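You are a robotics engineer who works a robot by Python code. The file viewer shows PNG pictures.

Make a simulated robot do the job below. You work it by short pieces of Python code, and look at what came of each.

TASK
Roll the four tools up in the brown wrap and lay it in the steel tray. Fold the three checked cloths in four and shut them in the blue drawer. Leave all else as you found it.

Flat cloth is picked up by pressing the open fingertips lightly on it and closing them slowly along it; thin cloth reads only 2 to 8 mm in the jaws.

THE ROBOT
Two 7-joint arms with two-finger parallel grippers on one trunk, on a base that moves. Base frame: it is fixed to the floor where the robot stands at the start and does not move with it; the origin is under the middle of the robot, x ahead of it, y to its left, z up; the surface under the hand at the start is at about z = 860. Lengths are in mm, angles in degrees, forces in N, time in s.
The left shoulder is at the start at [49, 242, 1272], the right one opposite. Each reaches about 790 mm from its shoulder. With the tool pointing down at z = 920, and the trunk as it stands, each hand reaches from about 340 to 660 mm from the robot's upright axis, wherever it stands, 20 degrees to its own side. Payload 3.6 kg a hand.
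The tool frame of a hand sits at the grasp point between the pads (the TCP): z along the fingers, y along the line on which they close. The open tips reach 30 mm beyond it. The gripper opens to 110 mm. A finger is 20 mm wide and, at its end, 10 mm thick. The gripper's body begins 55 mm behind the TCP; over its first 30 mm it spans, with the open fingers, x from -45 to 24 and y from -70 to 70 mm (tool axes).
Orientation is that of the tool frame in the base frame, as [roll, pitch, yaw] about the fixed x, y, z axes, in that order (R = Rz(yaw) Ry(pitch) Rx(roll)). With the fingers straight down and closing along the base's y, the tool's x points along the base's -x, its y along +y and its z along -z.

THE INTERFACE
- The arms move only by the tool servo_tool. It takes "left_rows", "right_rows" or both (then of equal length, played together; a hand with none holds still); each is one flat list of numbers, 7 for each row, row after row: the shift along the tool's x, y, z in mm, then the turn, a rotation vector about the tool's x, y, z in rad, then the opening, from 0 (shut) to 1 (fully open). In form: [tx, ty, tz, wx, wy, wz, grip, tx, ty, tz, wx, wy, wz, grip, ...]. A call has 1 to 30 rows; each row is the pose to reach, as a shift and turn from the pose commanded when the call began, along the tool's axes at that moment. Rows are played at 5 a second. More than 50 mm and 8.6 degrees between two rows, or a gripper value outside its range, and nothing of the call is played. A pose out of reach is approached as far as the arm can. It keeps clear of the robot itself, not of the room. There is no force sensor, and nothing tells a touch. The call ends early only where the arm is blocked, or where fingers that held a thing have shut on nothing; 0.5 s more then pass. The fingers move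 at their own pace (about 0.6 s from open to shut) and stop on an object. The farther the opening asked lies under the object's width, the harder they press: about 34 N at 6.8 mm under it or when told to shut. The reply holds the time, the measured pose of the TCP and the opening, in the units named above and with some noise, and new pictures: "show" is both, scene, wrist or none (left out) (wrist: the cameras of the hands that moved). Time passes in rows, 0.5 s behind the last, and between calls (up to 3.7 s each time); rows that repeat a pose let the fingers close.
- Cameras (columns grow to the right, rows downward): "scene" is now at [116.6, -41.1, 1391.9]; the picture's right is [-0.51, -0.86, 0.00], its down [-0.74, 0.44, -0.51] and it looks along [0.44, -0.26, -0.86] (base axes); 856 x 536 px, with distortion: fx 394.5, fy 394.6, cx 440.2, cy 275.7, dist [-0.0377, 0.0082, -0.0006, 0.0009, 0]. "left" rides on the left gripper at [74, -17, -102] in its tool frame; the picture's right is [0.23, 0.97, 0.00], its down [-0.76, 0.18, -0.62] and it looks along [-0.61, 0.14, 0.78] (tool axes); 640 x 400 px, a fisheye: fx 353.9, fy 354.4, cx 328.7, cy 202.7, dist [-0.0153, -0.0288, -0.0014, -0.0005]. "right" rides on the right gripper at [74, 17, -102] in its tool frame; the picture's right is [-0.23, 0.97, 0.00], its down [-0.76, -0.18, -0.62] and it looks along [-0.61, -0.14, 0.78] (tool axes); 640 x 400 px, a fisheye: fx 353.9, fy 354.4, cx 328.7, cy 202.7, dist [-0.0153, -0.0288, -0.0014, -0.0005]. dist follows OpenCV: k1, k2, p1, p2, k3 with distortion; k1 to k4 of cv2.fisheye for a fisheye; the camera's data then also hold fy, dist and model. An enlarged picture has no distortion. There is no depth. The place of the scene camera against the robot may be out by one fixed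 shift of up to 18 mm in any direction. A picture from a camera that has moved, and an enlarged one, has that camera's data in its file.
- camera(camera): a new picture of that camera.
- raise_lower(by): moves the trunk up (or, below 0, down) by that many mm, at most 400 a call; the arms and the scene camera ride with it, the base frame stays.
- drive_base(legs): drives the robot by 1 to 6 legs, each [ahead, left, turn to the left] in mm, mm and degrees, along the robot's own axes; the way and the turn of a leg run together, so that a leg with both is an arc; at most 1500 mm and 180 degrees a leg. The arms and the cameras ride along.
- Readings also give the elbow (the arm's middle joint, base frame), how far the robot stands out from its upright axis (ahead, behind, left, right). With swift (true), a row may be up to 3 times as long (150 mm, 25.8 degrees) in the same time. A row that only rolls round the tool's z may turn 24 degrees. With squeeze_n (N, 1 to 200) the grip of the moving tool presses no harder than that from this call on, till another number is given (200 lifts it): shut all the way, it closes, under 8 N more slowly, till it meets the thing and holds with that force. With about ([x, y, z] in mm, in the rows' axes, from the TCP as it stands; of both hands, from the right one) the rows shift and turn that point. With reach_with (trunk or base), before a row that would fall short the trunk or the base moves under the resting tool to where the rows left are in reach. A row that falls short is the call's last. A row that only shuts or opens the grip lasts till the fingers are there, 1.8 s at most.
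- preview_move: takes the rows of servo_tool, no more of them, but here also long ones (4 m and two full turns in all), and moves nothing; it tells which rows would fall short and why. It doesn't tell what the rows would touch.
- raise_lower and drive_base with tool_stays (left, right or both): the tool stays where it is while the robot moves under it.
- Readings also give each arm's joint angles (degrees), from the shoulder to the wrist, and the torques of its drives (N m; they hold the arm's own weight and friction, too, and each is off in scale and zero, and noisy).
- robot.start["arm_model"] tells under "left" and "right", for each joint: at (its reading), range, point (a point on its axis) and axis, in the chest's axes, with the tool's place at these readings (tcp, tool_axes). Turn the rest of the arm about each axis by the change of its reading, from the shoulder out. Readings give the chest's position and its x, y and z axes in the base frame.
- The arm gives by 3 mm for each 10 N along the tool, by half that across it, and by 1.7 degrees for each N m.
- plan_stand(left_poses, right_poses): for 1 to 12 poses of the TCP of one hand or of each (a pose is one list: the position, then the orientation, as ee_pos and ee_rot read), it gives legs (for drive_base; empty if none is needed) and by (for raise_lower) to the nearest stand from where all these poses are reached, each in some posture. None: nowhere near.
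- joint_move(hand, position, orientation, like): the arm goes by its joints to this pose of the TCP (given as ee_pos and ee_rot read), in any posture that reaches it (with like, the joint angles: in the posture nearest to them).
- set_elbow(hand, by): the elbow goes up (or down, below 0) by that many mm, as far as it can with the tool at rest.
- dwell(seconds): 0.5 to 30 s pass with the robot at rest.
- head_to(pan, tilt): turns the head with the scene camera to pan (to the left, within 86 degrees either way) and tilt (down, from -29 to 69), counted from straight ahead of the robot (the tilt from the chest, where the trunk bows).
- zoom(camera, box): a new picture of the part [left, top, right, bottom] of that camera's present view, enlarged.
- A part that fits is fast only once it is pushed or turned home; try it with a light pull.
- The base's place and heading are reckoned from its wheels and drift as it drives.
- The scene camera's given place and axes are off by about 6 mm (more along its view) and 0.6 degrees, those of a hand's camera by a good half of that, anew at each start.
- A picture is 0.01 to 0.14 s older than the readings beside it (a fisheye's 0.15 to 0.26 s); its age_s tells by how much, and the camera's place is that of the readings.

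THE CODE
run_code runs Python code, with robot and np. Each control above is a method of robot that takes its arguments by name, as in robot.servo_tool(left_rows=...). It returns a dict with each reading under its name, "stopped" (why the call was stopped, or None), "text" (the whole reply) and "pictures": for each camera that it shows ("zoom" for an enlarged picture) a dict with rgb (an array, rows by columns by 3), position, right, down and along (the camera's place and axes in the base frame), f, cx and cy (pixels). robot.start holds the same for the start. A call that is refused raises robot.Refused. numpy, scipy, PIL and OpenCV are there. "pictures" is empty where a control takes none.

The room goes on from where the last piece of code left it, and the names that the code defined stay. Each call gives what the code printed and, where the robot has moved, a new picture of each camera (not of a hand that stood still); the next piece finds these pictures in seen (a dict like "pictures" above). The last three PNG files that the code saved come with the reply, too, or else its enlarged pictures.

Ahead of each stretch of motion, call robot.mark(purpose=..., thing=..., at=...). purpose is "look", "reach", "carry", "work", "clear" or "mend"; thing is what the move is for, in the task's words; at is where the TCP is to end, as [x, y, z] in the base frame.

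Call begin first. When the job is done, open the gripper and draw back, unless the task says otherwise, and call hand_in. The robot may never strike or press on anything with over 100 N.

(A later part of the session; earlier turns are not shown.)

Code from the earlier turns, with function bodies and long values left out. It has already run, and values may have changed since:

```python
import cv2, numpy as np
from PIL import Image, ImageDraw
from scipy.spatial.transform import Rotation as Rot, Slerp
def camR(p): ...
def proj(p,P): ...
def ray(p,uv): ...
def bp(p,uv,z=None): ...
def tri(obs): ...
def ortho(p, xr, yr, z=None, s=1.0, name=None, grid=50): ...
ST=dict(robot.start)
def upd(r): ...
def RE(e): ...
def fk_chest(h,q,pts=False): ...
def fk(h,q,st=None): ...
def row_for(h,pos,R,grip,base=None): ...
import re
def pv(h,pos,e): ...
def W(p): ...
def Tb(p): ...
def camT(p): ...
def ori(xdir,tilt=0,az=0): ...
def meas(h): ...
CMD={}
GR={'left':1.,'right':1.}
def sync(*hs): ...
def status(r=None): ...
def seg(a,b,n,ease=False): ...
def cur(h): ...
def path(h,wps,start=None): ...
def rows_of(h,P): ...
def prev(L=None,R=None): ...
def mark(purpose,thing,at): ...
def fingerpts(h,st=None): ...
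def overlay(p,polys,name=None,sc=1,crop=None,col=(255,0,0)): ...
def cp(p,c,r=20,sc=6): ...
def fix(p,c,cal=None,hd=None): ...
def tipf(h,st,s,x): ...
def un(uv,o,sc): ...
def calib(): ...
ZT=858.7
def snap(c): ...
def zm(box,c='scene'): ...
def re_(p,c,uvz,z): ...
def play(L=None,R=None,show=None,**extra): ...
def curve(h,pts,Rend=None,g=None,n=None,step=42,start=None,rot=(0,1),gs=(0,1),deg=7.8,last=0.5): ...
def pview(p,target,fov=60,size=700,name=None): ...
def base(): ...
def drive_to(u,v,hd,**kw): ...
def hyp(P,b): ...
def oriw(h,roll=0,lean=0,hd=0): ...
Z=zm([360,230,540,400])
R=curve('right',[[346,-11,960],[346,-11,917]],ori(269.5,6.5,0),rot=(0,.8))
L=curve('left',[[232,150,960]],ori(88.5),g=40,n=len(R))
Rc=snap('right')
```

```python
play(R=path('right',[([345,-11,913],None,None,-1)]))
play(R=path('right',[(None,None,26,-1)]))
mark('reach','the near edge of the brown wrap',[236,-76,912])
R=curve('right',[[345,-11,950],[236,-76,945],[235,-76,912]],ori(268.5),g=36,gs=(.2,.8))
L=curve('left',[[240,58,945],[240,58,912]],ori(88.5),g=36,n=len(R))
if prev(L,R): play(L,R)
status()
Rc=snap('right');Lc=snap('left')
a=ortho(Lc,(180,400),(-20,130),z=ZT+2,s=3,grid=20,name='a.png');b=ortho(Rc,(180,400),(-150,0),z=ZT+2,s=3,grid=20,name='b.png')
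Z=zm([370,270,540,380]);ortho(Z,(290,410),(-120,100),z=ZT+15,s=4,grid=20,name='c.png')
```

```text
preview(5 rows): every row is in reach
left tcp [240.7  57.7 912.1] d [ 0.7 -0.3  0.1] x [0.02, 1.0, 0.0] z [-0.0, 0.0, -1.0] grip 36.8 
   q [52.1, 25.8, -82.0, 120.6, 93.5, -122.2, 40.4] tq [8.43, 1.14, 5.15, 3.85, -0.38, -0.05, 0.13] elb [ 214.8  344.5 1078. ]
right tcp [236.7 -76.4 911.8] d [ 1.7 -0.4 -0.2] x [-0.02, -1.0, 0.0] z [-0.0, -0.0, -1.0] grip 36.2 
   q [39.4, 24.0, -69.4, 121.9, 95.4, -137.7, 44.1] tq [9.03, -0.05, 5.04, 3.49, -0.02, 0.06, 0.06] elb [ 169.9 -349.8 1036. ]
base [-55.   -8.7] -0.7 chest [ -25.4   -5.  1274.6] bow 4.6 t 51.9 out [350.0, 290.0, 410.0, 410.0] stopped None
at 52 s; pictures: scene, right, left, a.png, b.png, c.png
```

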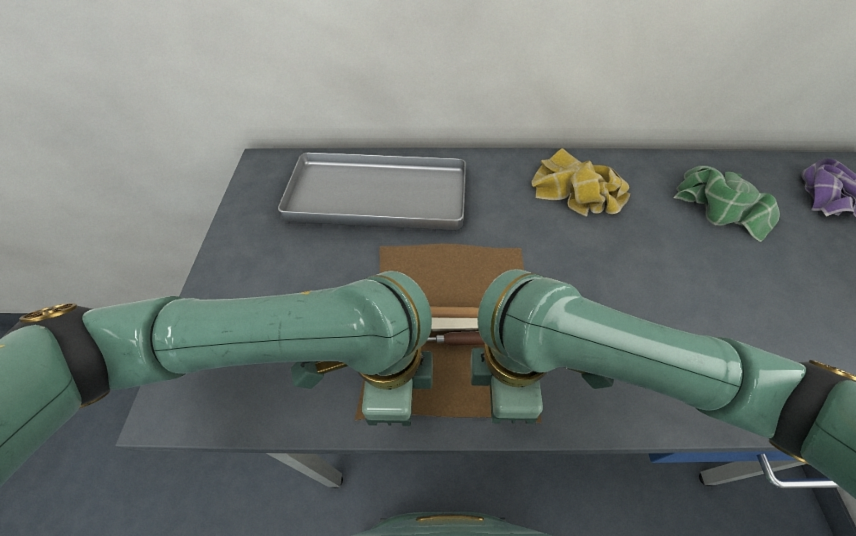

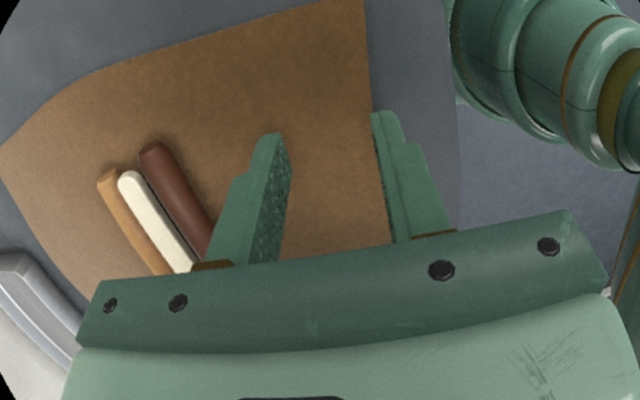

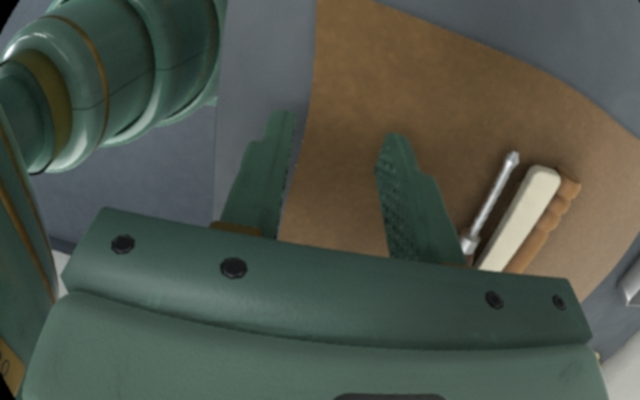

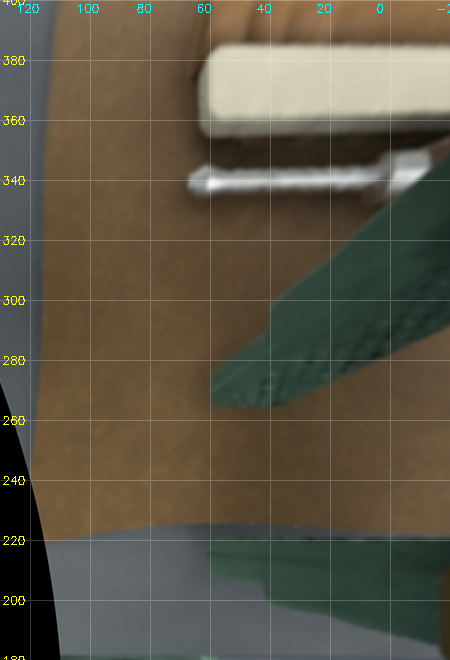

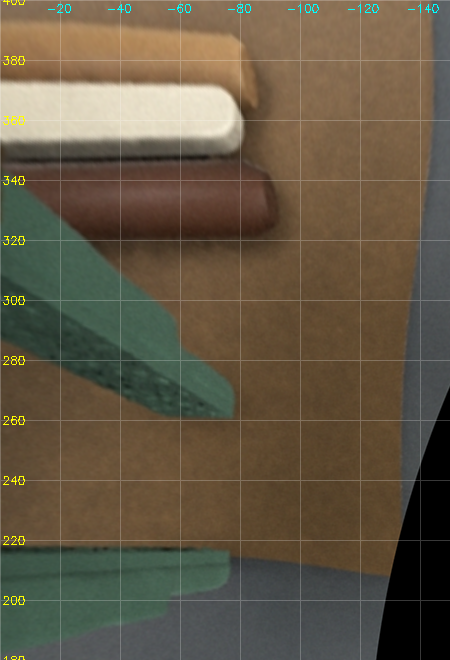

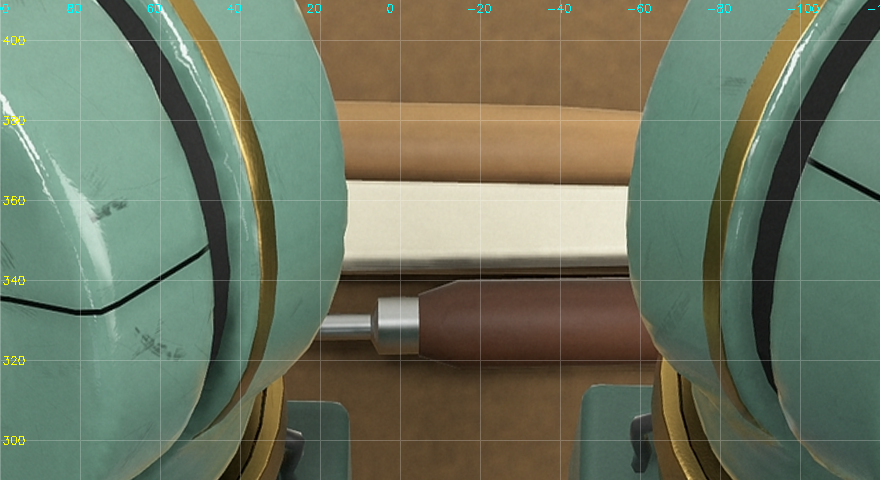

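```python
r=robot.camera(camera='left');print([k for k in r.keys()])
def jac(h):
    q=np.array(ST[h+'_joint angles'],float);p,R,_=fk(h,q);J=np.zeros((6,7))
    for i in range(7):
        d=q.copy();d[i]+=.01;p2,R2,_=fk(h,d)
        J[:3,i]=Tb(p2-p)/1000/np.radians(.01);J[3:,i]=Tb(Rot.from_matrix(R2@R.T).as_rotvec())/np.radians(.01)
    return J
def tq(h): return np.array(ST[h+'_joint torques'],float)
def force(h,t0):
    J=jac(h)[:3];w=np.array([1,1,1,1,3,3,3.])
    return -np.linalg.lstsq((J*w).T,(tq(h)-t0)*w,rcond=None)[0]
mark('reach','the near edge of the brown wrap',[241,-76,888])
play(path('left',[([251,58,894],None,None,-2)]),path('right',[([240,-76,894],None,None,-2)]))
t0={h:tq(h) for h in GR}
for h in GR: print(h,meas(h)[0]-CMD[h][0])
play(path('left',[([251,58,888.5],None,None,-2)]),path('right',[([240,-76,888.5],None,None,-2)]))
for h in GR: print(h,meas(h)[0]-CMD[h][0],force(h,t0[h]))
```

```text
['stopped', 'text', 'taken', 'pictures']
left [ 0.8 -0.2 -0.4]
right [ 0.6 -0.1  0.1]
left [ 1.  -0.7  3.8] [-0.2 -0.1  7.2]
right [ 1.2 -0.   2.9] [-0.7 -1.9  6.7]
at 54 s; pictures: scene, right, left
```

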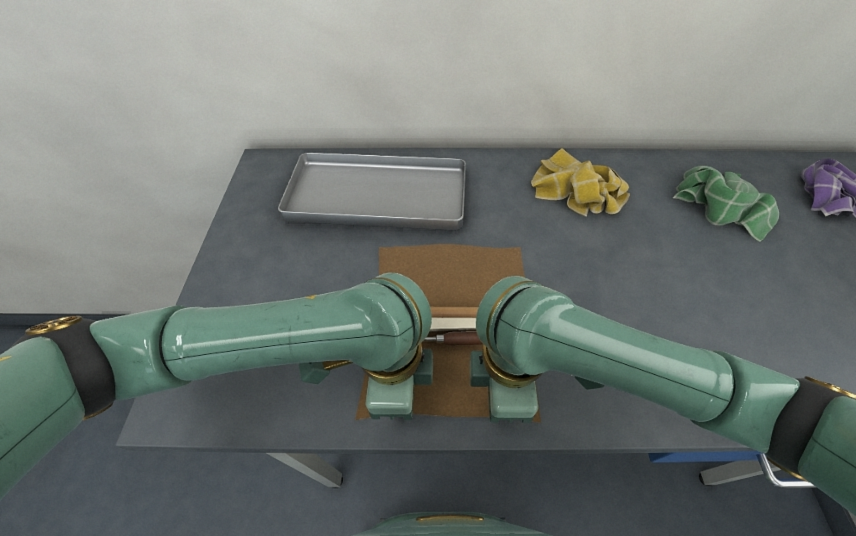

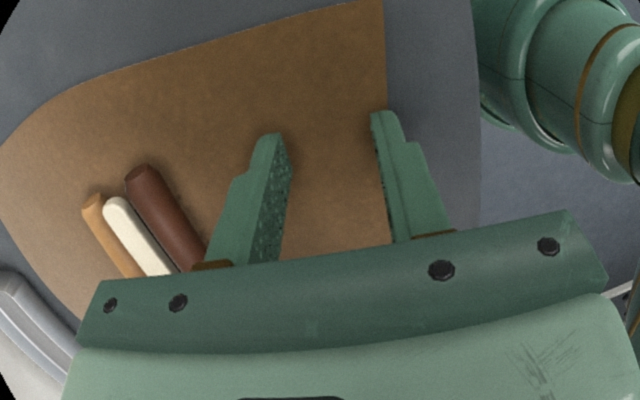

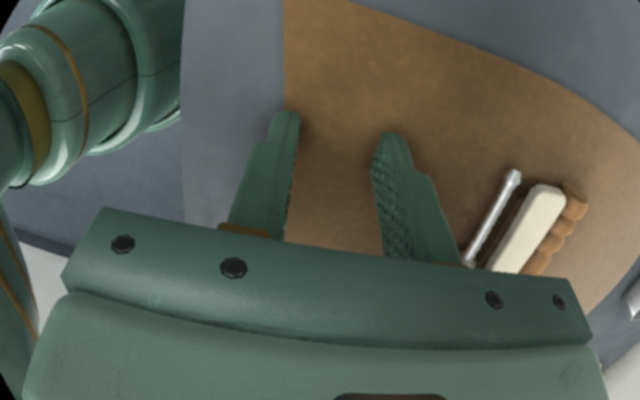

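```python
def pinch_rows(h,shift=(0,0,0),w0=None,stepw=5.5,dz=0):
    p,R,g=cur(h);w0=w0 or g*110
    ws=list(np.linspace(w0,13,int(np.ceil((w0-13)/stepw))+1)[1:])+[0,0,0,0]
    out=[];wprev=w0
    for i,w in enumerate(ws):
        f=min(1,(w0-max(w,5))/(w0-5));out.append((p+np.array(shift)*f+[0,0,dz*f],R,w/110))
    return out
mark('work','the near edge of the brown wrap: pinch',[255,-76,889])
play(pinch_rows('left',(14,0,0),dz=1),pinch_rows('right',(14,0,0),dz=.5));status()
```

```text
left tcp [264.6  56.4 892.6] d [-0.4 -1.6  3.1] x [0.03, 1.0, -0.01] z [-0.01, -0.01, -1.0] grip 1.8 
   q [50.3, 25.1, -79.8, 114.0, 89.5, -117.7, 31.2] tq [7.61, 3.42, 3.39, 1.41, -0.49, -0.66, 0.22] elb [ 210.   341.8 1070.9]
right tcp [254.  -75.3 891.7] d [-0.   0.7  2.7] x [-0.02, -1.0, -0.01] z [0.0, 0.01, -1.0] grip 2.5 
   q [36.9, 23.0, -66.8, 116.4, 88.8, -132.6, 34.7] tq [8.34, 1.61, 3.68, 1.52, -0.48, -0.54, 0.03] elb [ 160.9 -344.5 1028.1]
base [-55.1  -8.8] -0.7 chest [ -26.5   -5.2 1274.4] bow 4.6 t 56.0 out [380.0, 290.0, 410.0, 410.0] stopped None
at 56 s; pictures: scene, right, left
```

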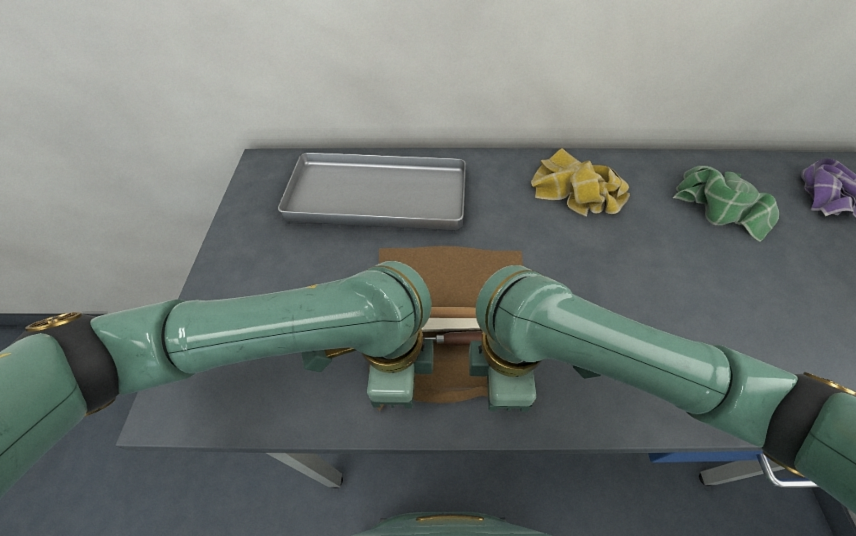

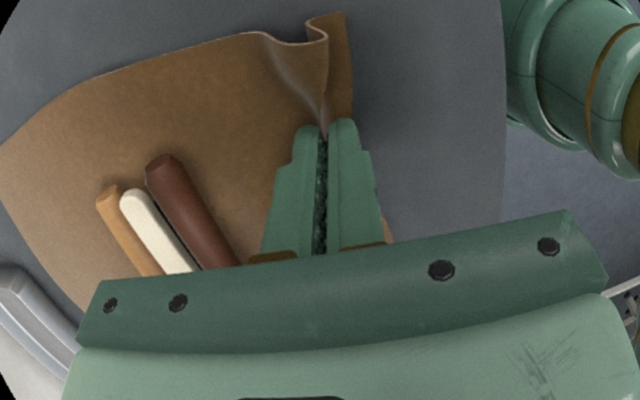

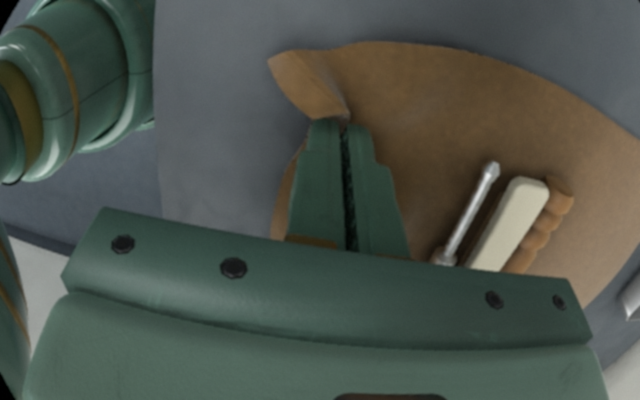

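```python
def tipP(tip,R,g): return (np.array(tip,float)-R.apply([0,0,30]),R,g)
arc=[(255,872,0),(259,887,0),(272,908,0),(295,925,3),(322,931,8),(348,924,13),(371,908,18),(386,894,22)]
L=[tipP((u+10,57,z),oriw('left',r,0,-1.5),0) for u,z,r in arc];R=[tipP((u,-76,z),oriw('right',r,0,-1.5),0) for u,z,r in arc]
mark('work','the brown wrap: fold the near edge over the tools',R[-1][0])
if prev(L,R): play(L,R)
status()
```

```text
preview(8 rows): every row is in reach
left tcp [408.4  56.7 921.8] d [ 1.1 -0.  -0. ] x [0.02, 1.0, -0.0] z [-0.37, 0.01, -0.93] grip 1.8 
   q [64.6, 8.7, -70.2, 61.7, 119.6, -128.3, 4.7] tq [14.68, 0.43, 4.6, 2.25, -0.13, -0.35, 0.2] elb [ 270.5  255.3 1125.1]
right tcp [398.  -76.1 921.4] d [ 0.8  0.2 -0.4] x [-0.03, -1.0, 0.0] z [-0.38, 0.01, -0.93] grip 2.5 
   q [56.5, 7.7, -56.4, 66.3, 117.1, -142.1, 15.4] tq [16.01, -0.27, 4.69, 3.07, 0.1, -0.14, 0.07] elb [ 249.  -265.8 1093.1]
base [-55.   -8.7] -0.7 chest [ -25.3   -5.1 1273.8] bow 4.7 t 58.8 out [580.0, 290.0, 340.0, 340.0] stopped None
at 59 s; pictures: scene, right, left
```

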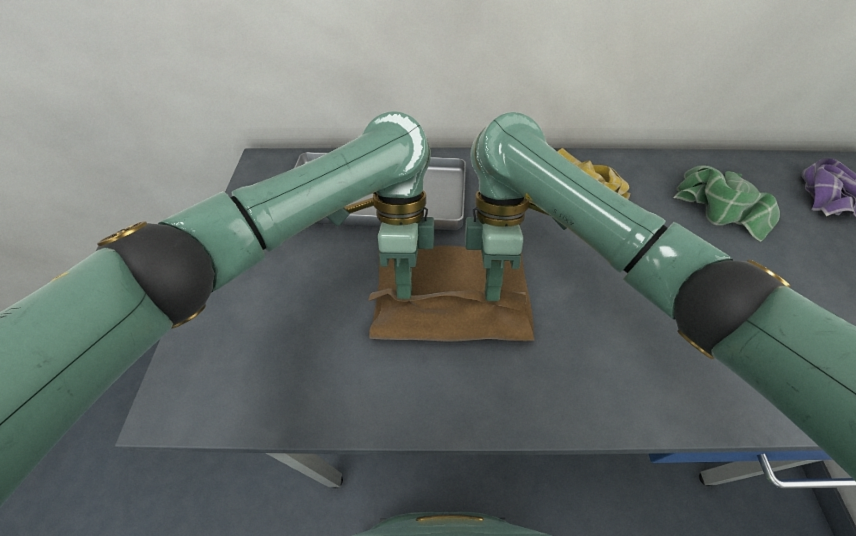

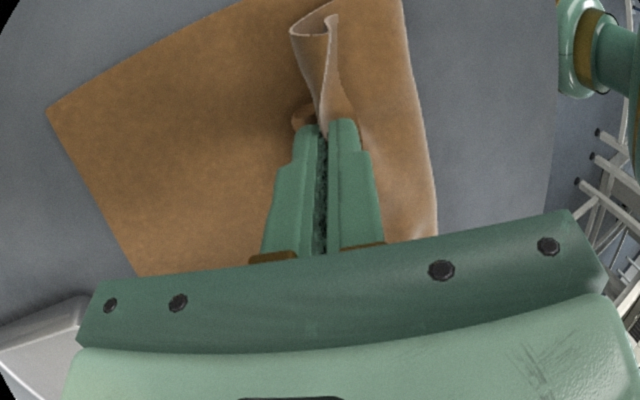

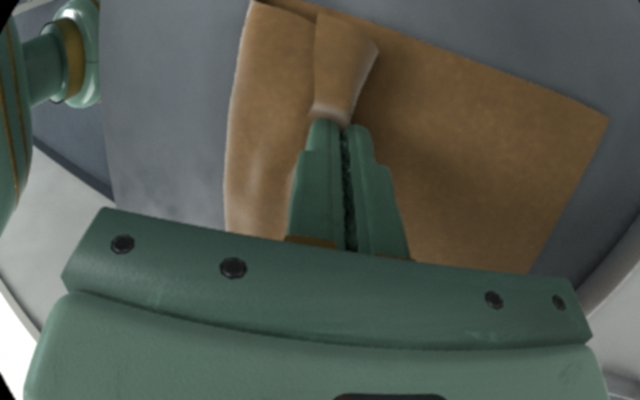

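```python
Z=zm([355,235,555,355]);Image.fromarray(Z['rgb']).save('a.png')
Rc=snap('right');Lc=snap('left')
a=cv2.resize(Rc['rgb'][0:220,200:460],None,fx=3,fy=3,interpolation=cv2.INTER_CUBIC);b=cv2.resize(Lc['rgb'][0:220,200:460],None,fx=3,fy=3,interpolation=cv2.INTER_CUBIC)
Image.fromarray(np.hstack([b,a])).save('b.png')
ortho(Z,(290,530),(-160,140),z=ZT+10,s=3,grid=20,name='c.png')
print(bp(Rc,[303,122],ZT+12))
```

```text
[390.  -79.1 870.7]
at 59 s; pictures: a.png, b.png, c.png
```

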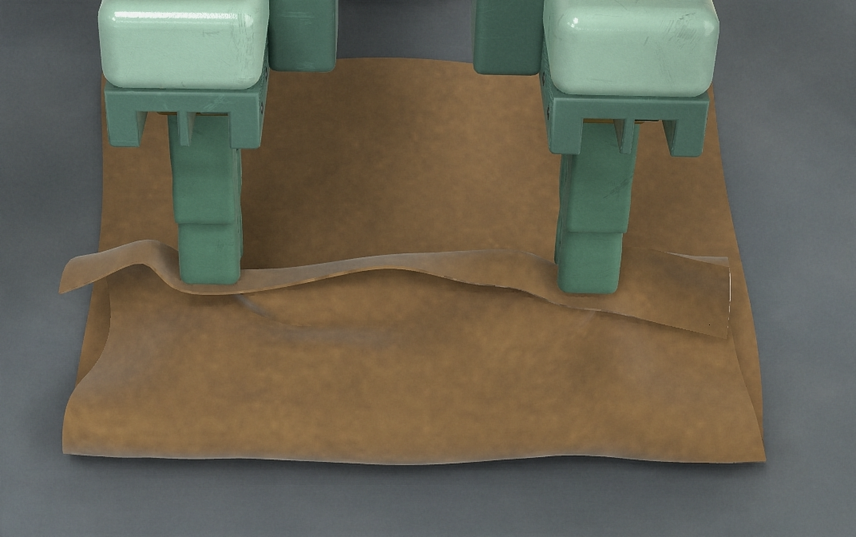

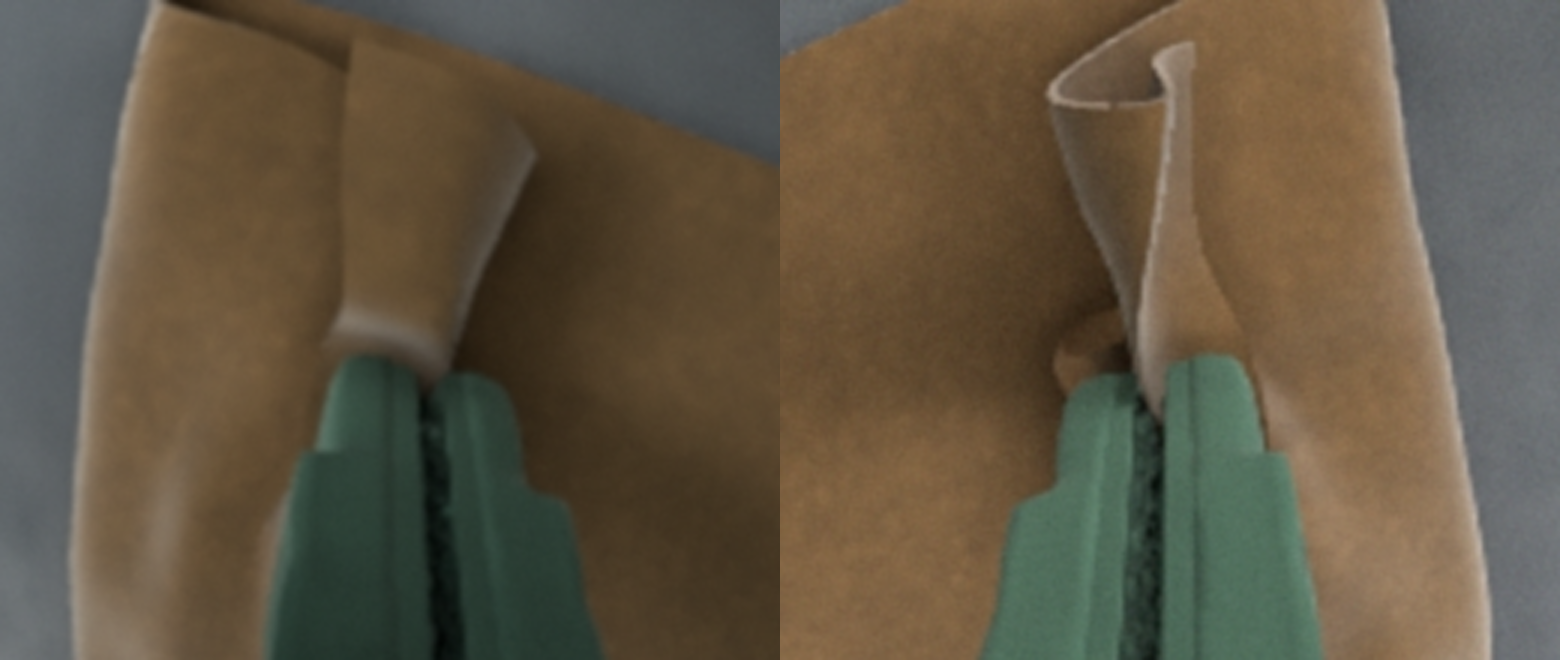

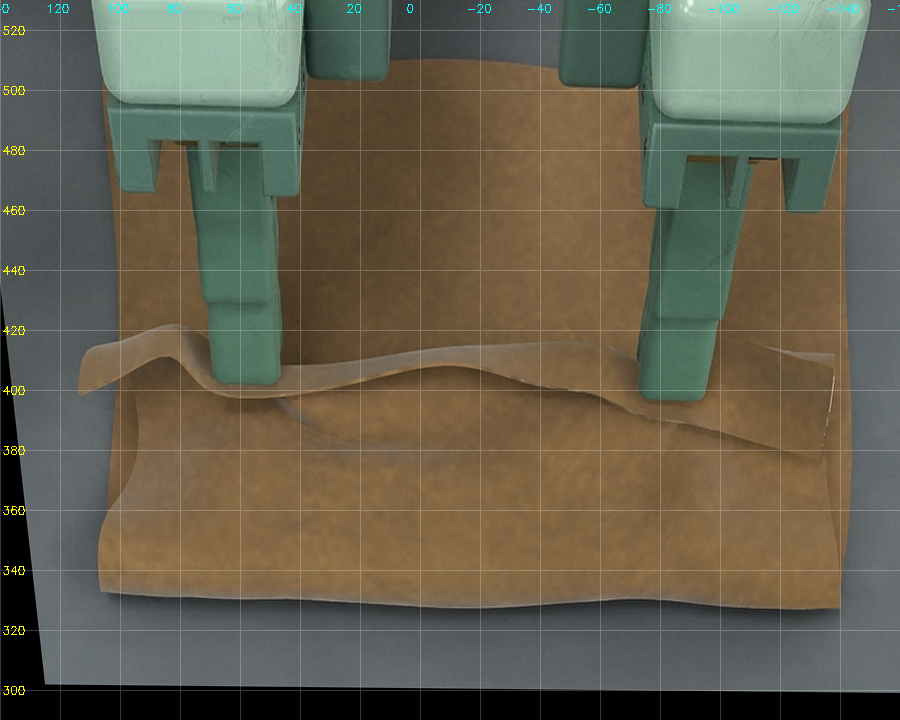

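```python
arc=[(398,889,22),(410,880,22),(415,871,22),(412,867,22)]
L=[tipP((u+8,57,z),oriw('left',r,0,-1.5),0) for u,z,r in arc];R=[tipP((u,-76,z),oriw('right',r,0,-1.5),0) for u,z,r in arc]
mark('work','the brown wrap: fold the near edge over the tools',R[-1][0])
if prev(L,R): play(L,R)
status()
Z=zm([355,235,555,355]);ortho(Z,(290,530),(-160,140),z=ZT+10,s=3,grid=20,name='c.png')
```

```text
preview(4 rows): every row is in reach
left tcp [433.2  56.2 894.5] d [ 2.  -0.5 -0.3] x [0.02, 1.0, -0.01] z [-0.37, 0.0, -0.93] grip 1.8 
   q [64.6, 1.9, -67.7, 45.0, 111.5, -123.6, -8.3] tq [13.29, 0.51, 3.02, 2.3, -0.39, -0.3, 0.12] elb [ 271.5  218.7 1125.9]
right tcp [424.4 -76.8 894.8] d [ 1.1 -0.5 -0. ] x [-0.03, -1.0, 0.0] z [-0.38, 0.01, -0.93] grip 2.5 
   q [57.3, 1.6, -52.0, 50.9, 104.1, -135.4, 0.4] tq [15.44, -0.58, 3.79, 3.19, 0.04, -0.31, 0.07] elb [ 252.2 -233.4 1096.9]
base [-55.   -8.7] -0.7 chest [ -25.7   -5.1 1273.8] bow 4.6 t 60.1 out [610.0, 290.0, 300.0, 310.0] stopped None
at 61 s; pictures: scene, right, left, c.png
```

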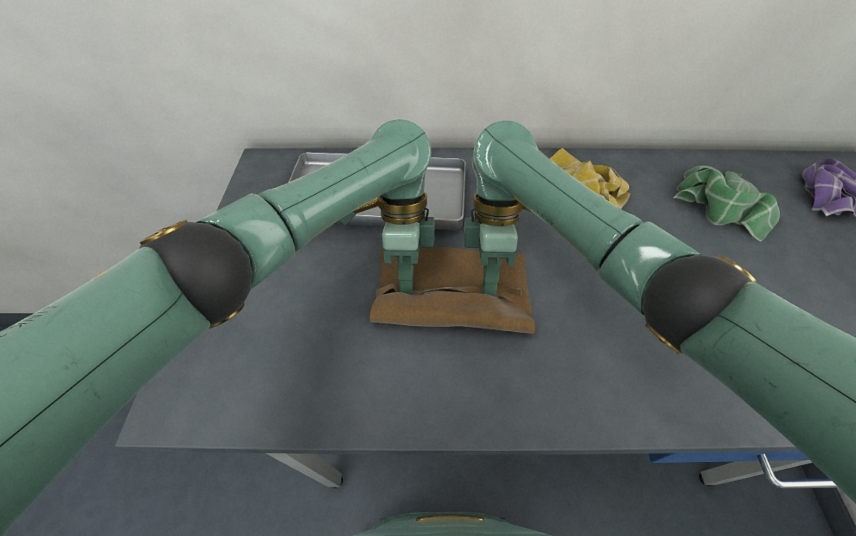

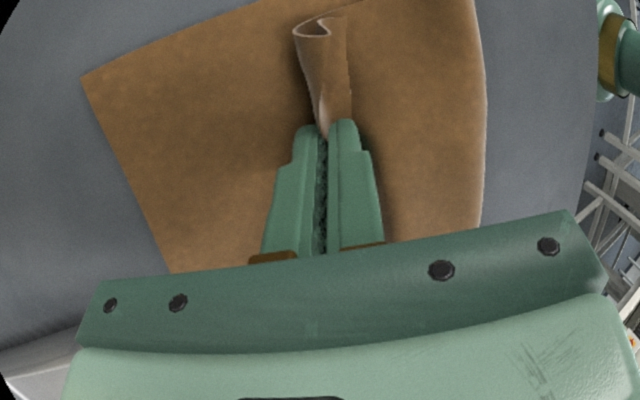

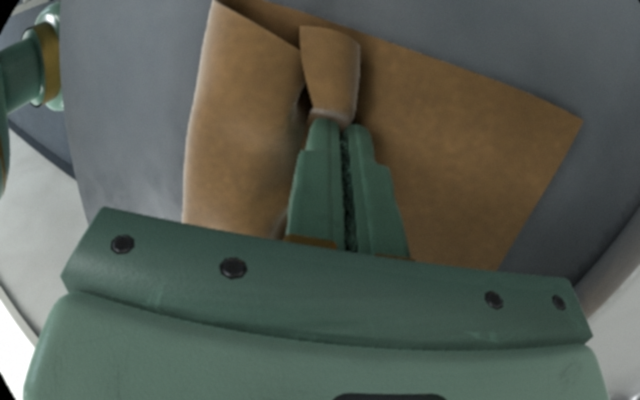

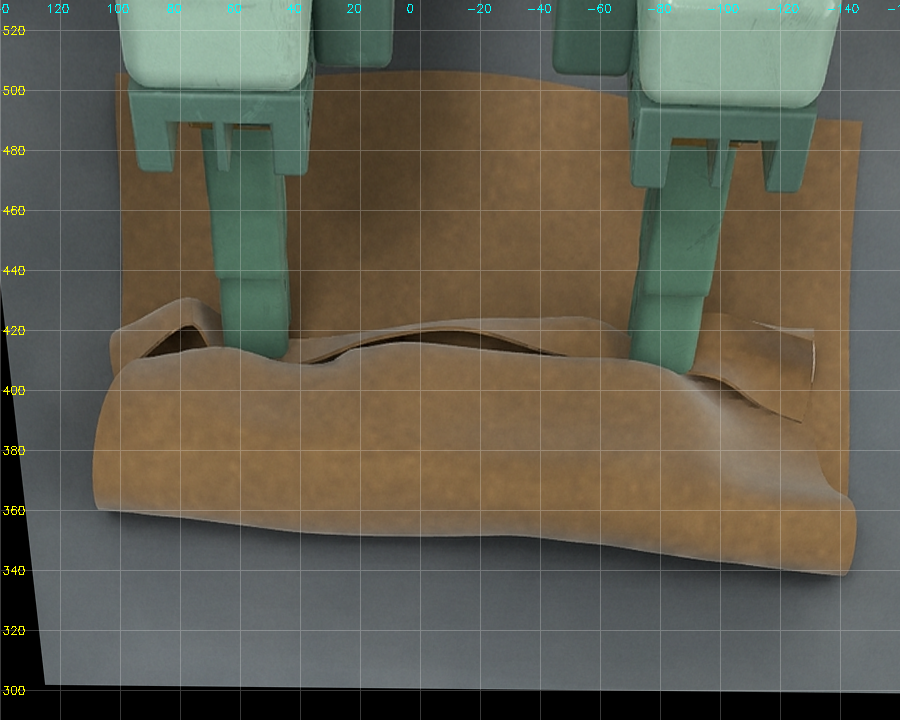

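```python
def rl(by,**kw):
    r=upd(robot.raise_lower(by=by,**kw));sync()
    t=[l for l in r['text'].split('\n') if not re.match(r'(clock|left_|right_|trunk travel|robot x|stands out|chest|head pan|left joints allow|right joints allow)',l)]
    if t: print('NOTE',t)
    if r['stopped']: print('STOPPED',r['stopped']);status();raise RuntimeError('stopped')
mark('work','the brown wrap: come nearer to roll it',CMD['right'][0])
rl(-100,tool_stays='both');status()
drive_to(0,-10,-1,tool_stays='both');status()
Z=zm([330,200,560,360]);ortho(Z,(290,530),(-160,140),z=ZT+10,s=3,grid=20,name='c.png')
```

```text
left tcp [432.7  56.1 895.2] d [0. 0. 0.] x [0.03, 1.0, -0.01] z [-0.37, 0.0, -0.93] grip 1.8 
   q [76.9, 12.3, -72.1, 71.0, 134.6, -136.0, 17.6] tq [13.64, 1.23, 5.38, 2.19, -0.18, -0.06, 0.17] elb [ 314.8  274.7 1061.8]
right tcp [424.1 -76.7 895. ] d [0. 0. 0.] x [-0.03, -1.0, 0.0] z [-0.38, 0.01, -0.93] grip 2.5 
   q [70.7, 12.3, -62.7, 74.4, 136.4, -147.8, 29.2] tq [15.64, -0.63, 5.84, 1.71, 0.21, -0.15, 0.0] elb [ 300. -289. 1036.]
base [-55.   -8.7] -0.7 chest [   2.4   -5.4 1174.7] bow 9.1 t 63.0 out [610.0, 290.0, 350.0, 360.0] stopped None
left tcp [432.2  56.7 895.4] d [0. 0. 0.] x [0.03, 1.0, -0.01] z [-0.37, 0.01, -0.93] grip 1.8 
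   q [75.3, 19.0, -75.2, 88.4, 135.6, -131.4, 25.8] tq [12.44, 1.11, 4.54, 0.79, -0.17, -0.2, 0.24] elb [ 361.1  307.2 1056.1]
right tcp [423.1 -76.1 894.1] d [0. 0. 0.] x [-0.02, -1.0, 0.0] z [-0.37, 0.01, -0.93] grip 2.5 
   q [68.7, 17.9, -66.9, 90.6, 137.3, -142.3, 36.1] tq [15.13, -0.43, 6.19, 1.39, 0.32, -0.08, 0.02] elb [ 342.3 -320.6 1027. ]
base [-1.6 -8.2] -0.3 chest [  57.5   -5.9 1174.8] bow 9.2 t 65.2 out [560.0, 300.0, 380.0, 390.0] stopped None
at 65 s; pictures: scene, c.png
```

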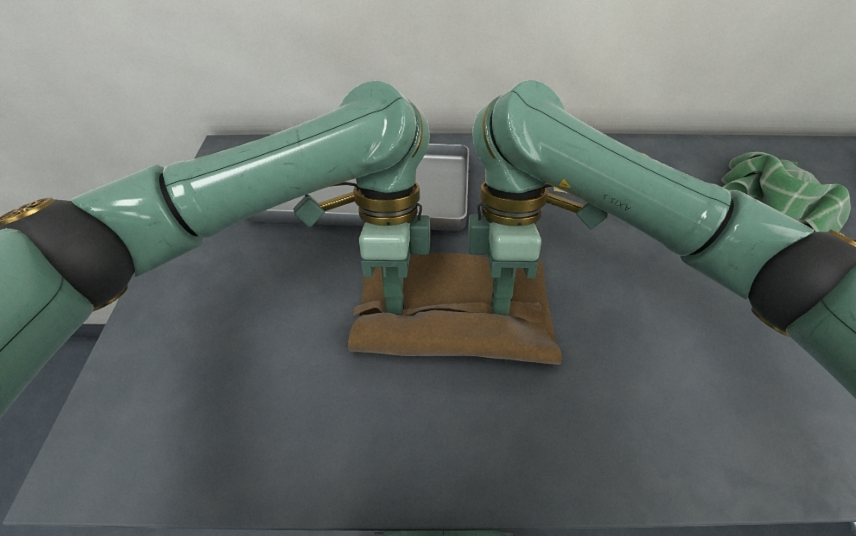

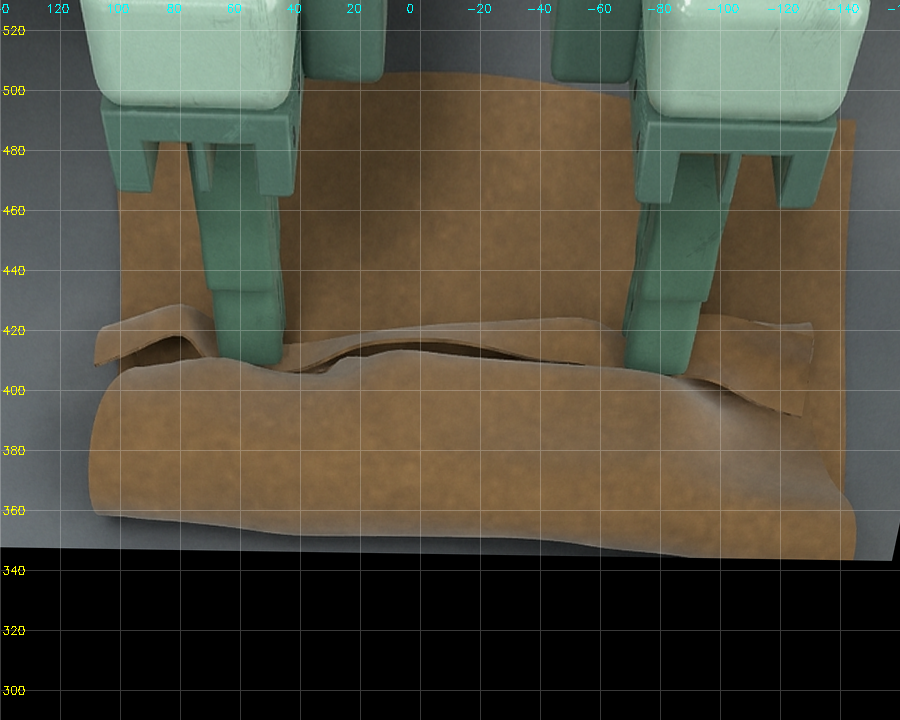

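```python
for lean in(0,12,20):
  for rmax in(45,55,65):
    R=[tipP((412,-76,910),oriw('right',10,lean),.7),tipP((378,-42,866),oriw('right',0,lean),.4)]+[tipP((378+r*.3,-42,866+r*.35),oriw('right',r,lean),.4) for r in np.linspace(10,rmax,4)]
    L=[tipP((420,130,910),oriw('left',0,lean),.7),tipP((400,130,920),oriw('left',-35,lean),.7)]*3
    print(lean,rmax,end=' ');prev(L,R)
```

```text
0 45 preview(6 rows): left hand would fall short: row 2, 4, 6 (row 2: joint 4 at its end (1 is at the shoulder); short by 4.0 mm and 4.0 degrees; the last pose is in reach with the trunk moved by 50.0 mm)
0 55 preview(6 rows): left hand would fall short: row 2, 4, 6 (row 2: joint 4 at its end (1 is at the shoulder); short by 4.0 mm and 4.0 degrees; the last pose is in reach with the trunk moved by 50.0 mm)
right hand would fall short: row 6 (row 6: joint 5 at its end (1 is at the shoulder); short by 7.0 mm and 10.0 degrees; another posture of the arm reaches the last pose)
0 65 preview(6 rows): left hand would fall short: row 2, 4, 6 (row 2: joint 4 at its end (1 is at the shoulder); short by 4.0 mm and 4.0 degrees; the last pose is in reach with the trunk moved by 50.0 mm)
right hand would fall short: row 6 (row 6: joint 5 at its end (1 is at the shoulder); short by 11.0 mm and 20.0 degrees; another posture of the arm reaches the last pose)
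12 45 preview(6 rows): left hand would fall short: row 2, 4, 6 (row 2: joint 4 at its end (1 is at the shoulder); short by 9.0 mm and 7.0 degrees; the last pose is in reach with the trunk moved by 50.0 mm)
12 55 preview(6 rows): left hand would fall short: row 2, 4, 6 (row 2: joint 4 at its end (1 is at the shoulder); short by 9.0 mm and 7.0 degrees; the last pose is in reach with the trunk moved by 50.0 mm)
right hand would fall short: row 6 (row 6: joint 5 at its end (1 is at the shoulder); short by 2.0 mm and 4.0 degrees; another posture of the arm reaches the last pose)
12 65 preview(6 rows): left hand would fall short: row 2, 4, 6 (row 2: joint 4 at its end (1 is at the shoulder); short by 9.0 mm and 7.0 degrees; the last pose is in reach with the trunk moved by 50.0 mm)
right hand would fall short: row 6 (row 6: joint 5 at its end (1 is at the shoulder); short by 8.0 mm and 14.0 degrees; another posture of the arm reaches the last pose)
20 45 preview(6 rows): left hand would fall short: row 2, 4, 6 (row 2: joint 4 at its end (1 is at the shoulder); short by 9.0 mm and 7.0 degrees; the last pose is in reach with the trunk moved by 50.0 mm)
20 55 preview(6 rows): left hand would fall short: row 2, 4, 6 (row 2: joint 4 at its end (1 is at the shoulder); short by 9.0 mm and 7.0 degrees; the last pose is in reach with the trunk moved by 50.0 mm)
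20 65 preview(6 rows): left hand would fall short: row 2, 4, 6 (row 2: joint 4 at its end (1 is at the shoulder); short by 9.0 mm and 7.0 degrees; the last pose is in reach with the trunk moved by 50.0 mm)
right hand would fall short: row 6 (row 6: joint 5 at its end (1 is at the shoulder); short by 5.0 mm and 10.0 degrees; another posture of the arm reaches the last pose)
at 65 s; pictures: scene
```

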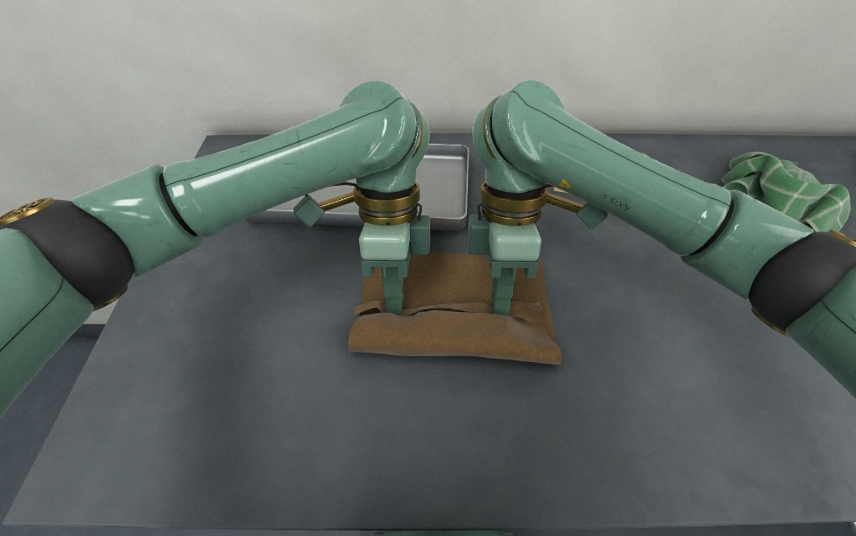

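```python
mark('reach','the bundle of tools in the brown wrap',[378,-50,940])
p,R0,g=cur('right')
R=[(p+[6,0,3.5],R0,14/110),(p+[12,0,7],R0,26/110),(p+[20,0,25],R0,30/110)]
e=tipP((378,-42,908),oriw('right',0,12,-3),78/110)
R+=curve('right',[p+[15,0,52],e[0]],e[1],g=78,start=R[-1])
if prev(R=R): play(R=R)
status()
Z=zm([330,230,580,390]);ortho(Z,(290,530),(-160,140),z=ZT+10,s=3,grid=20,name='c.png')
Rc=snap('right');ortho(Rc,(310,470),(-160,40),z=ZT+15,s=4,grid=20,name='b.png')
```

```text
preview(7 rows): every row is in reach
left tcp [432.1  56.7 895.6] d [-0.1  0.   0.2] x [0.03, 1.0, -0.0] z [-0.37, 0.01, -0.93] grip 1.8 
   q [75.4, 18.9, -75.3, 88.3, 135.7, -131.4, 25.7] tq [13.21, 1.33, 5.95, 1.98, -0.08, -0.05, 0.19] elb [ 361.1  307.2 1056.1]
right tcp [377.7 -48.2 937.5] d [0.  0.  0.2] x [-0.05, -0.98, -0.21] z [0.01, 0.21, -0.98] grip 78.2 
   q [63.6, 23.1, -62.3, 121.5, 114.0, -130.2, 44.7] tq [12.82, -0.51, 6.14, 1.25, 0.18, 0.08, -0.03] elb [ 322.7 -348.5 1010.1]
base [-1.7 -8.1] -0.3 chest [  57.4   -5.9 1174.9] bow 9.1 t 67.1 out [560.0, 300.0, 380.0, 410.0] stopped None
at 67 s; pictures: scene, right, c.png, b.png
```

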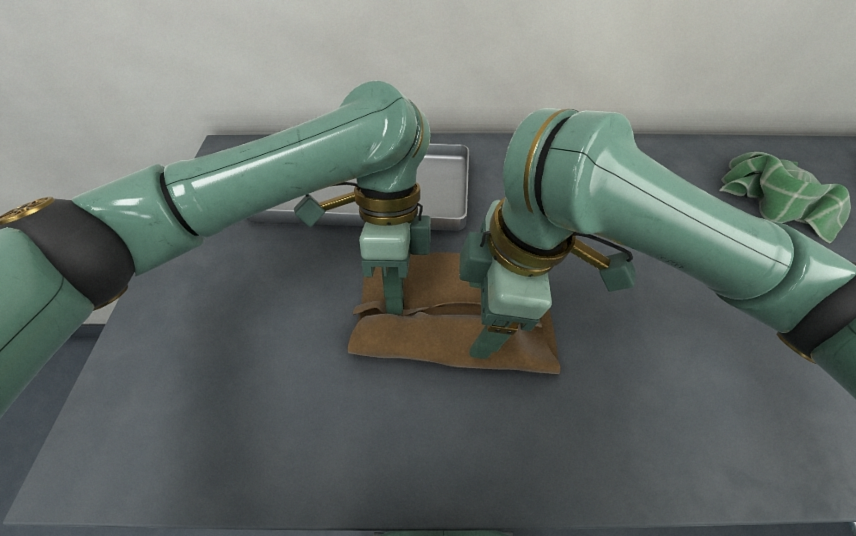

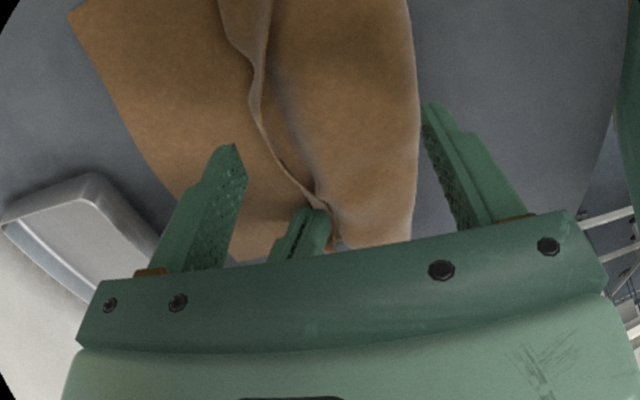

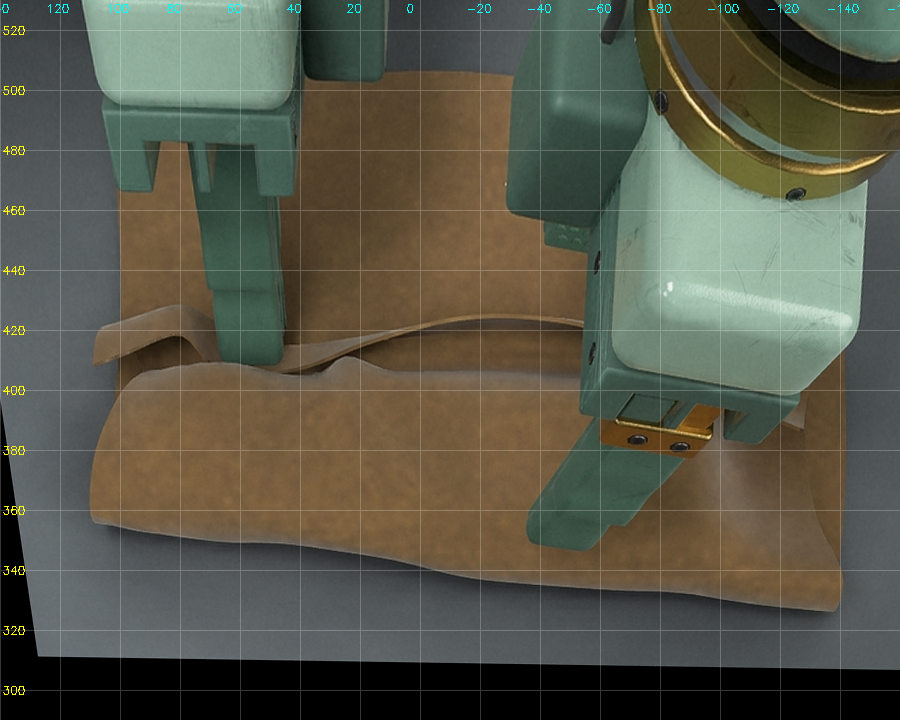

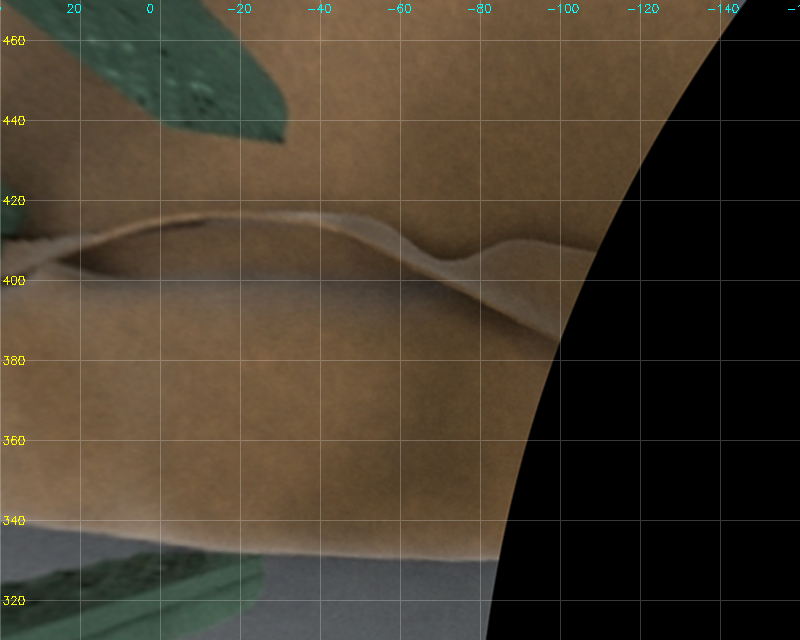

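```python
Rr=oriw('right',0,12,-3)
mark('reach','the bundle of tools in the brown wrap',[374,-48,895])
R=[tipP((366,-42,895),Rr,82/110),tipP((363,-42,880),Rr,80/110),tipP((362.5,-42,866),Rr,78/110)]
play(R=R);status()
R=[tipP((362.5+s,-42,866),Rr,w/110) for s,w in((1.5,72),(3.5,66),(6,60),(8,54),(9.5,46),(10,30),(10,0),(10,0))]
play(R=R,squeeze_n=15);status()
Z=zm([330,230,580,390]);ortho(Z,(290,530),(-160,140),z=ZT+10,s=3,grid=20,name='c.png')
```

```text
left tcp [432.   56.7 895.6] d [-0.2 -0.   0.2] x [0.03, 1.0, -0.0] z [-0.37, 0.01, -0.93] grip 1.8 
   q [75.3, 18.9, -75.3, 88.3, 135.6, -131.4, 25.7] tq [13.32, 0.83, 5.57, 1.98, -0.09, -0.03, 0.25] elb [ 361.1  307.2 1056.1]
right tcp [362.6 -48.3 896. ] d [ 0.4 -0.   0.7] x [-0.05, -0.98, -0.21] z [0.01, 0.21, -0.98] grip 78.2 
   q [55.3, 23.2, -62.6, 122.5, 105.0, -128.8, 41.1] tq [11.87, -0.13, 5.44, 2.01, 0.16, 0.04, 0.09] elb [ 296. -349.  976.]
base [-1.7 -8.1] -0.3 chest [  57.2   -5.9 1175.2] bow 9.1 t 68.8 out [560.0, 300.0, 380.0, 410.0] stopped None
left tcp [432.   56.7 895.6] d [-0.2 -0.   0.2] x [0.03, 1.0, -0.0] z [-0.37, 0.01, -0.93] grip 1.8 
   q [75.3, 18.9, -75.3, 88.3, 135.6, -131.4, 25.7] tq [12.98, 0.9, 6.01, 1.81, -0.1, -0.05, 0.24] elb [ 361.1  307.2 1056.1]
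right tcp [372.5 -48.1 895.8] d [0.3 0.1 0.5] x [-0.05, -0.98, -0.21] z [0.01, 0.21, -0.98] grip 43.2 
   q [55.6, 22.9, -61.8, 120.5, 104.8, -128.3, 39.1] tq [10.89, -0.03, 5.48, 1.97, -0.01, -0.04, 0.0] elb [ 298.4 -347.5  976.9]
base [-1.7 -8.1] -0.3 chest [  57.1   -5.9 1175.2] bow 9.1 t 71.4 out [560.0, 300.0, 380.0, 410.0] stopped None
at 72 s; pictures: scene, right, c.png
```

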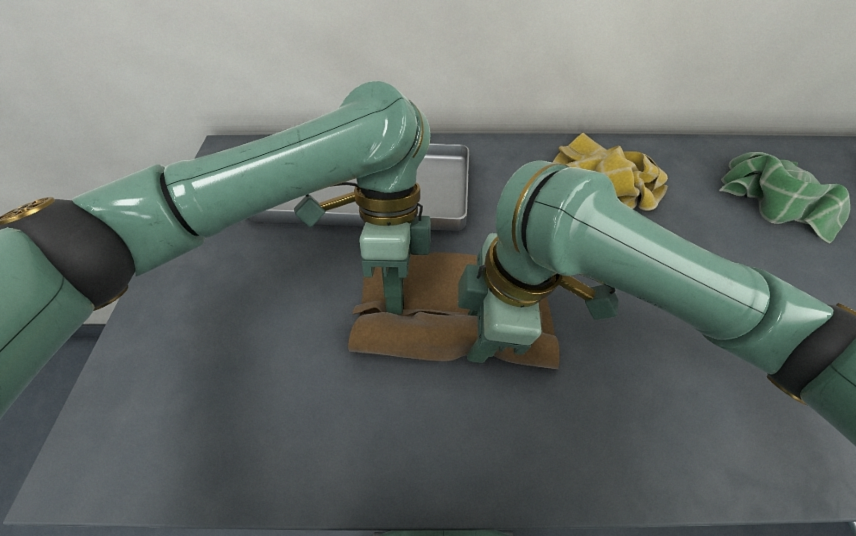

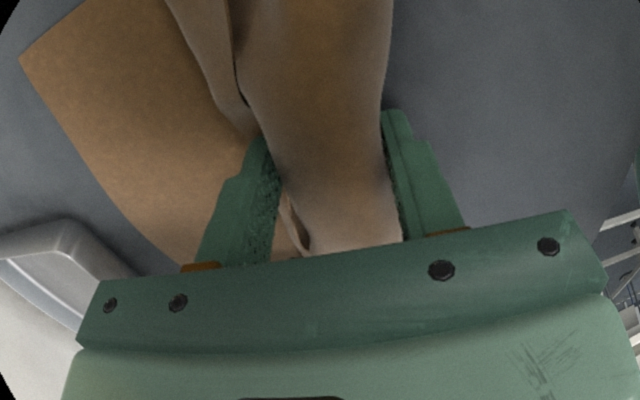

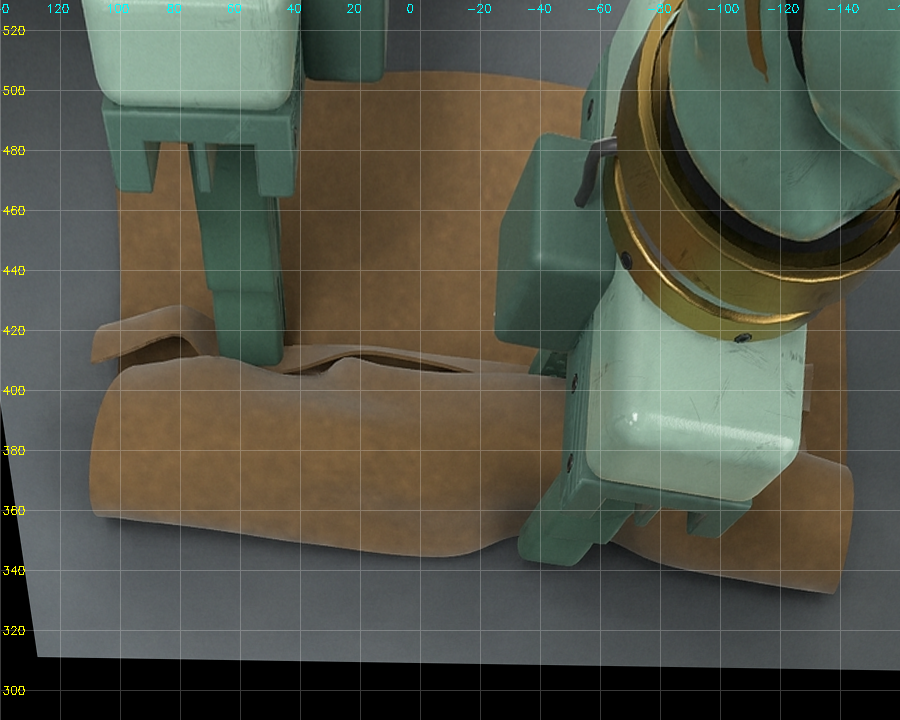

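```python
mark('clear','the edge of the brown wrap',[420,90,960])
p,R0,g=cur('left')
L=[(p+[6,0,3.5],R0,14/110),(p+[12,0,7],R0,26/110),(p+[20,0,25],R0,30/110)]
e=tipP((385,62,935),oriw('left',-28,5,-3),76/110)
L+=curve('left',[p+[10,10,55],e[0]],e[1],g=76,start=L[-1])
def roll_rows(h,pivot,deg,move=(0,0,0),hd=-3,n=None,start=None):
    p,R0,g=start or cur(h);ax=Rot.from_euler('z',hd,degrees=True).apply([0,1,0]);n=n or int(np.ceil(abs(deg)/6.5));pv_=np.array(pivot,float)
    return [(pv_+Rot.from_rotvec(ax*np.radians(deg*i/n)).apply(p-pv_)+np.array(move)*i/n,Rot.from_rotvec(ax*np.radians(deg*i/n))*R0,g) for i in range(1,n+1)]
R=[cur('right')]*4+roll_rows('right',(403,-43.6,866),50,move=(0,0,1))
mark('work','the brown wrap: roll it up',R[-1][0])
if prev(L,R): play(L,R)
status()
Z=zm([330,230,580,390]);Image.fromarray(Z['rgb']).save('c.png')
```

```text
preview(12 rows): every row is in reach
left tcp [370.8  65.5 961.6] d [-0.3  0.2  0.2] x [0.09, 0.99, -0.08] z [0.46, -0.11, -0.88] grip 75.8 
   q [75.0, 29.5, -79.0, 141.1, 95.2, -133.4, 55.3] tq [9.38, 1.28, 5.29, 1.75, -0.64, -0.35, 0.13] elb [ 343.1  361.4 1060.1]
right tcp [406.  -49.2 909.9] d [0.5 0.8 0.6] x [-0.21, -0.97, -0.13] z [-0.74, 0.25, -0.63] grip 23.5 
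   q [70.4, 15.6, -70.1, 73.6, 161.0, -135.5, 30.2] tq [15.29, 0.2, 6.36, 2.07, 0.75, 0.45, 0.08] elb [ 347.8 -307.5 1033. ]
base [-1.7 -8.1] -0.3 chest [  57.4   -5.9 1175.2] bow 9.1 t 75.2 out [600.0, 300.0, 440.0, 380.0] stopped None
at 75 s; pictures: scene, right, left, c.png
```

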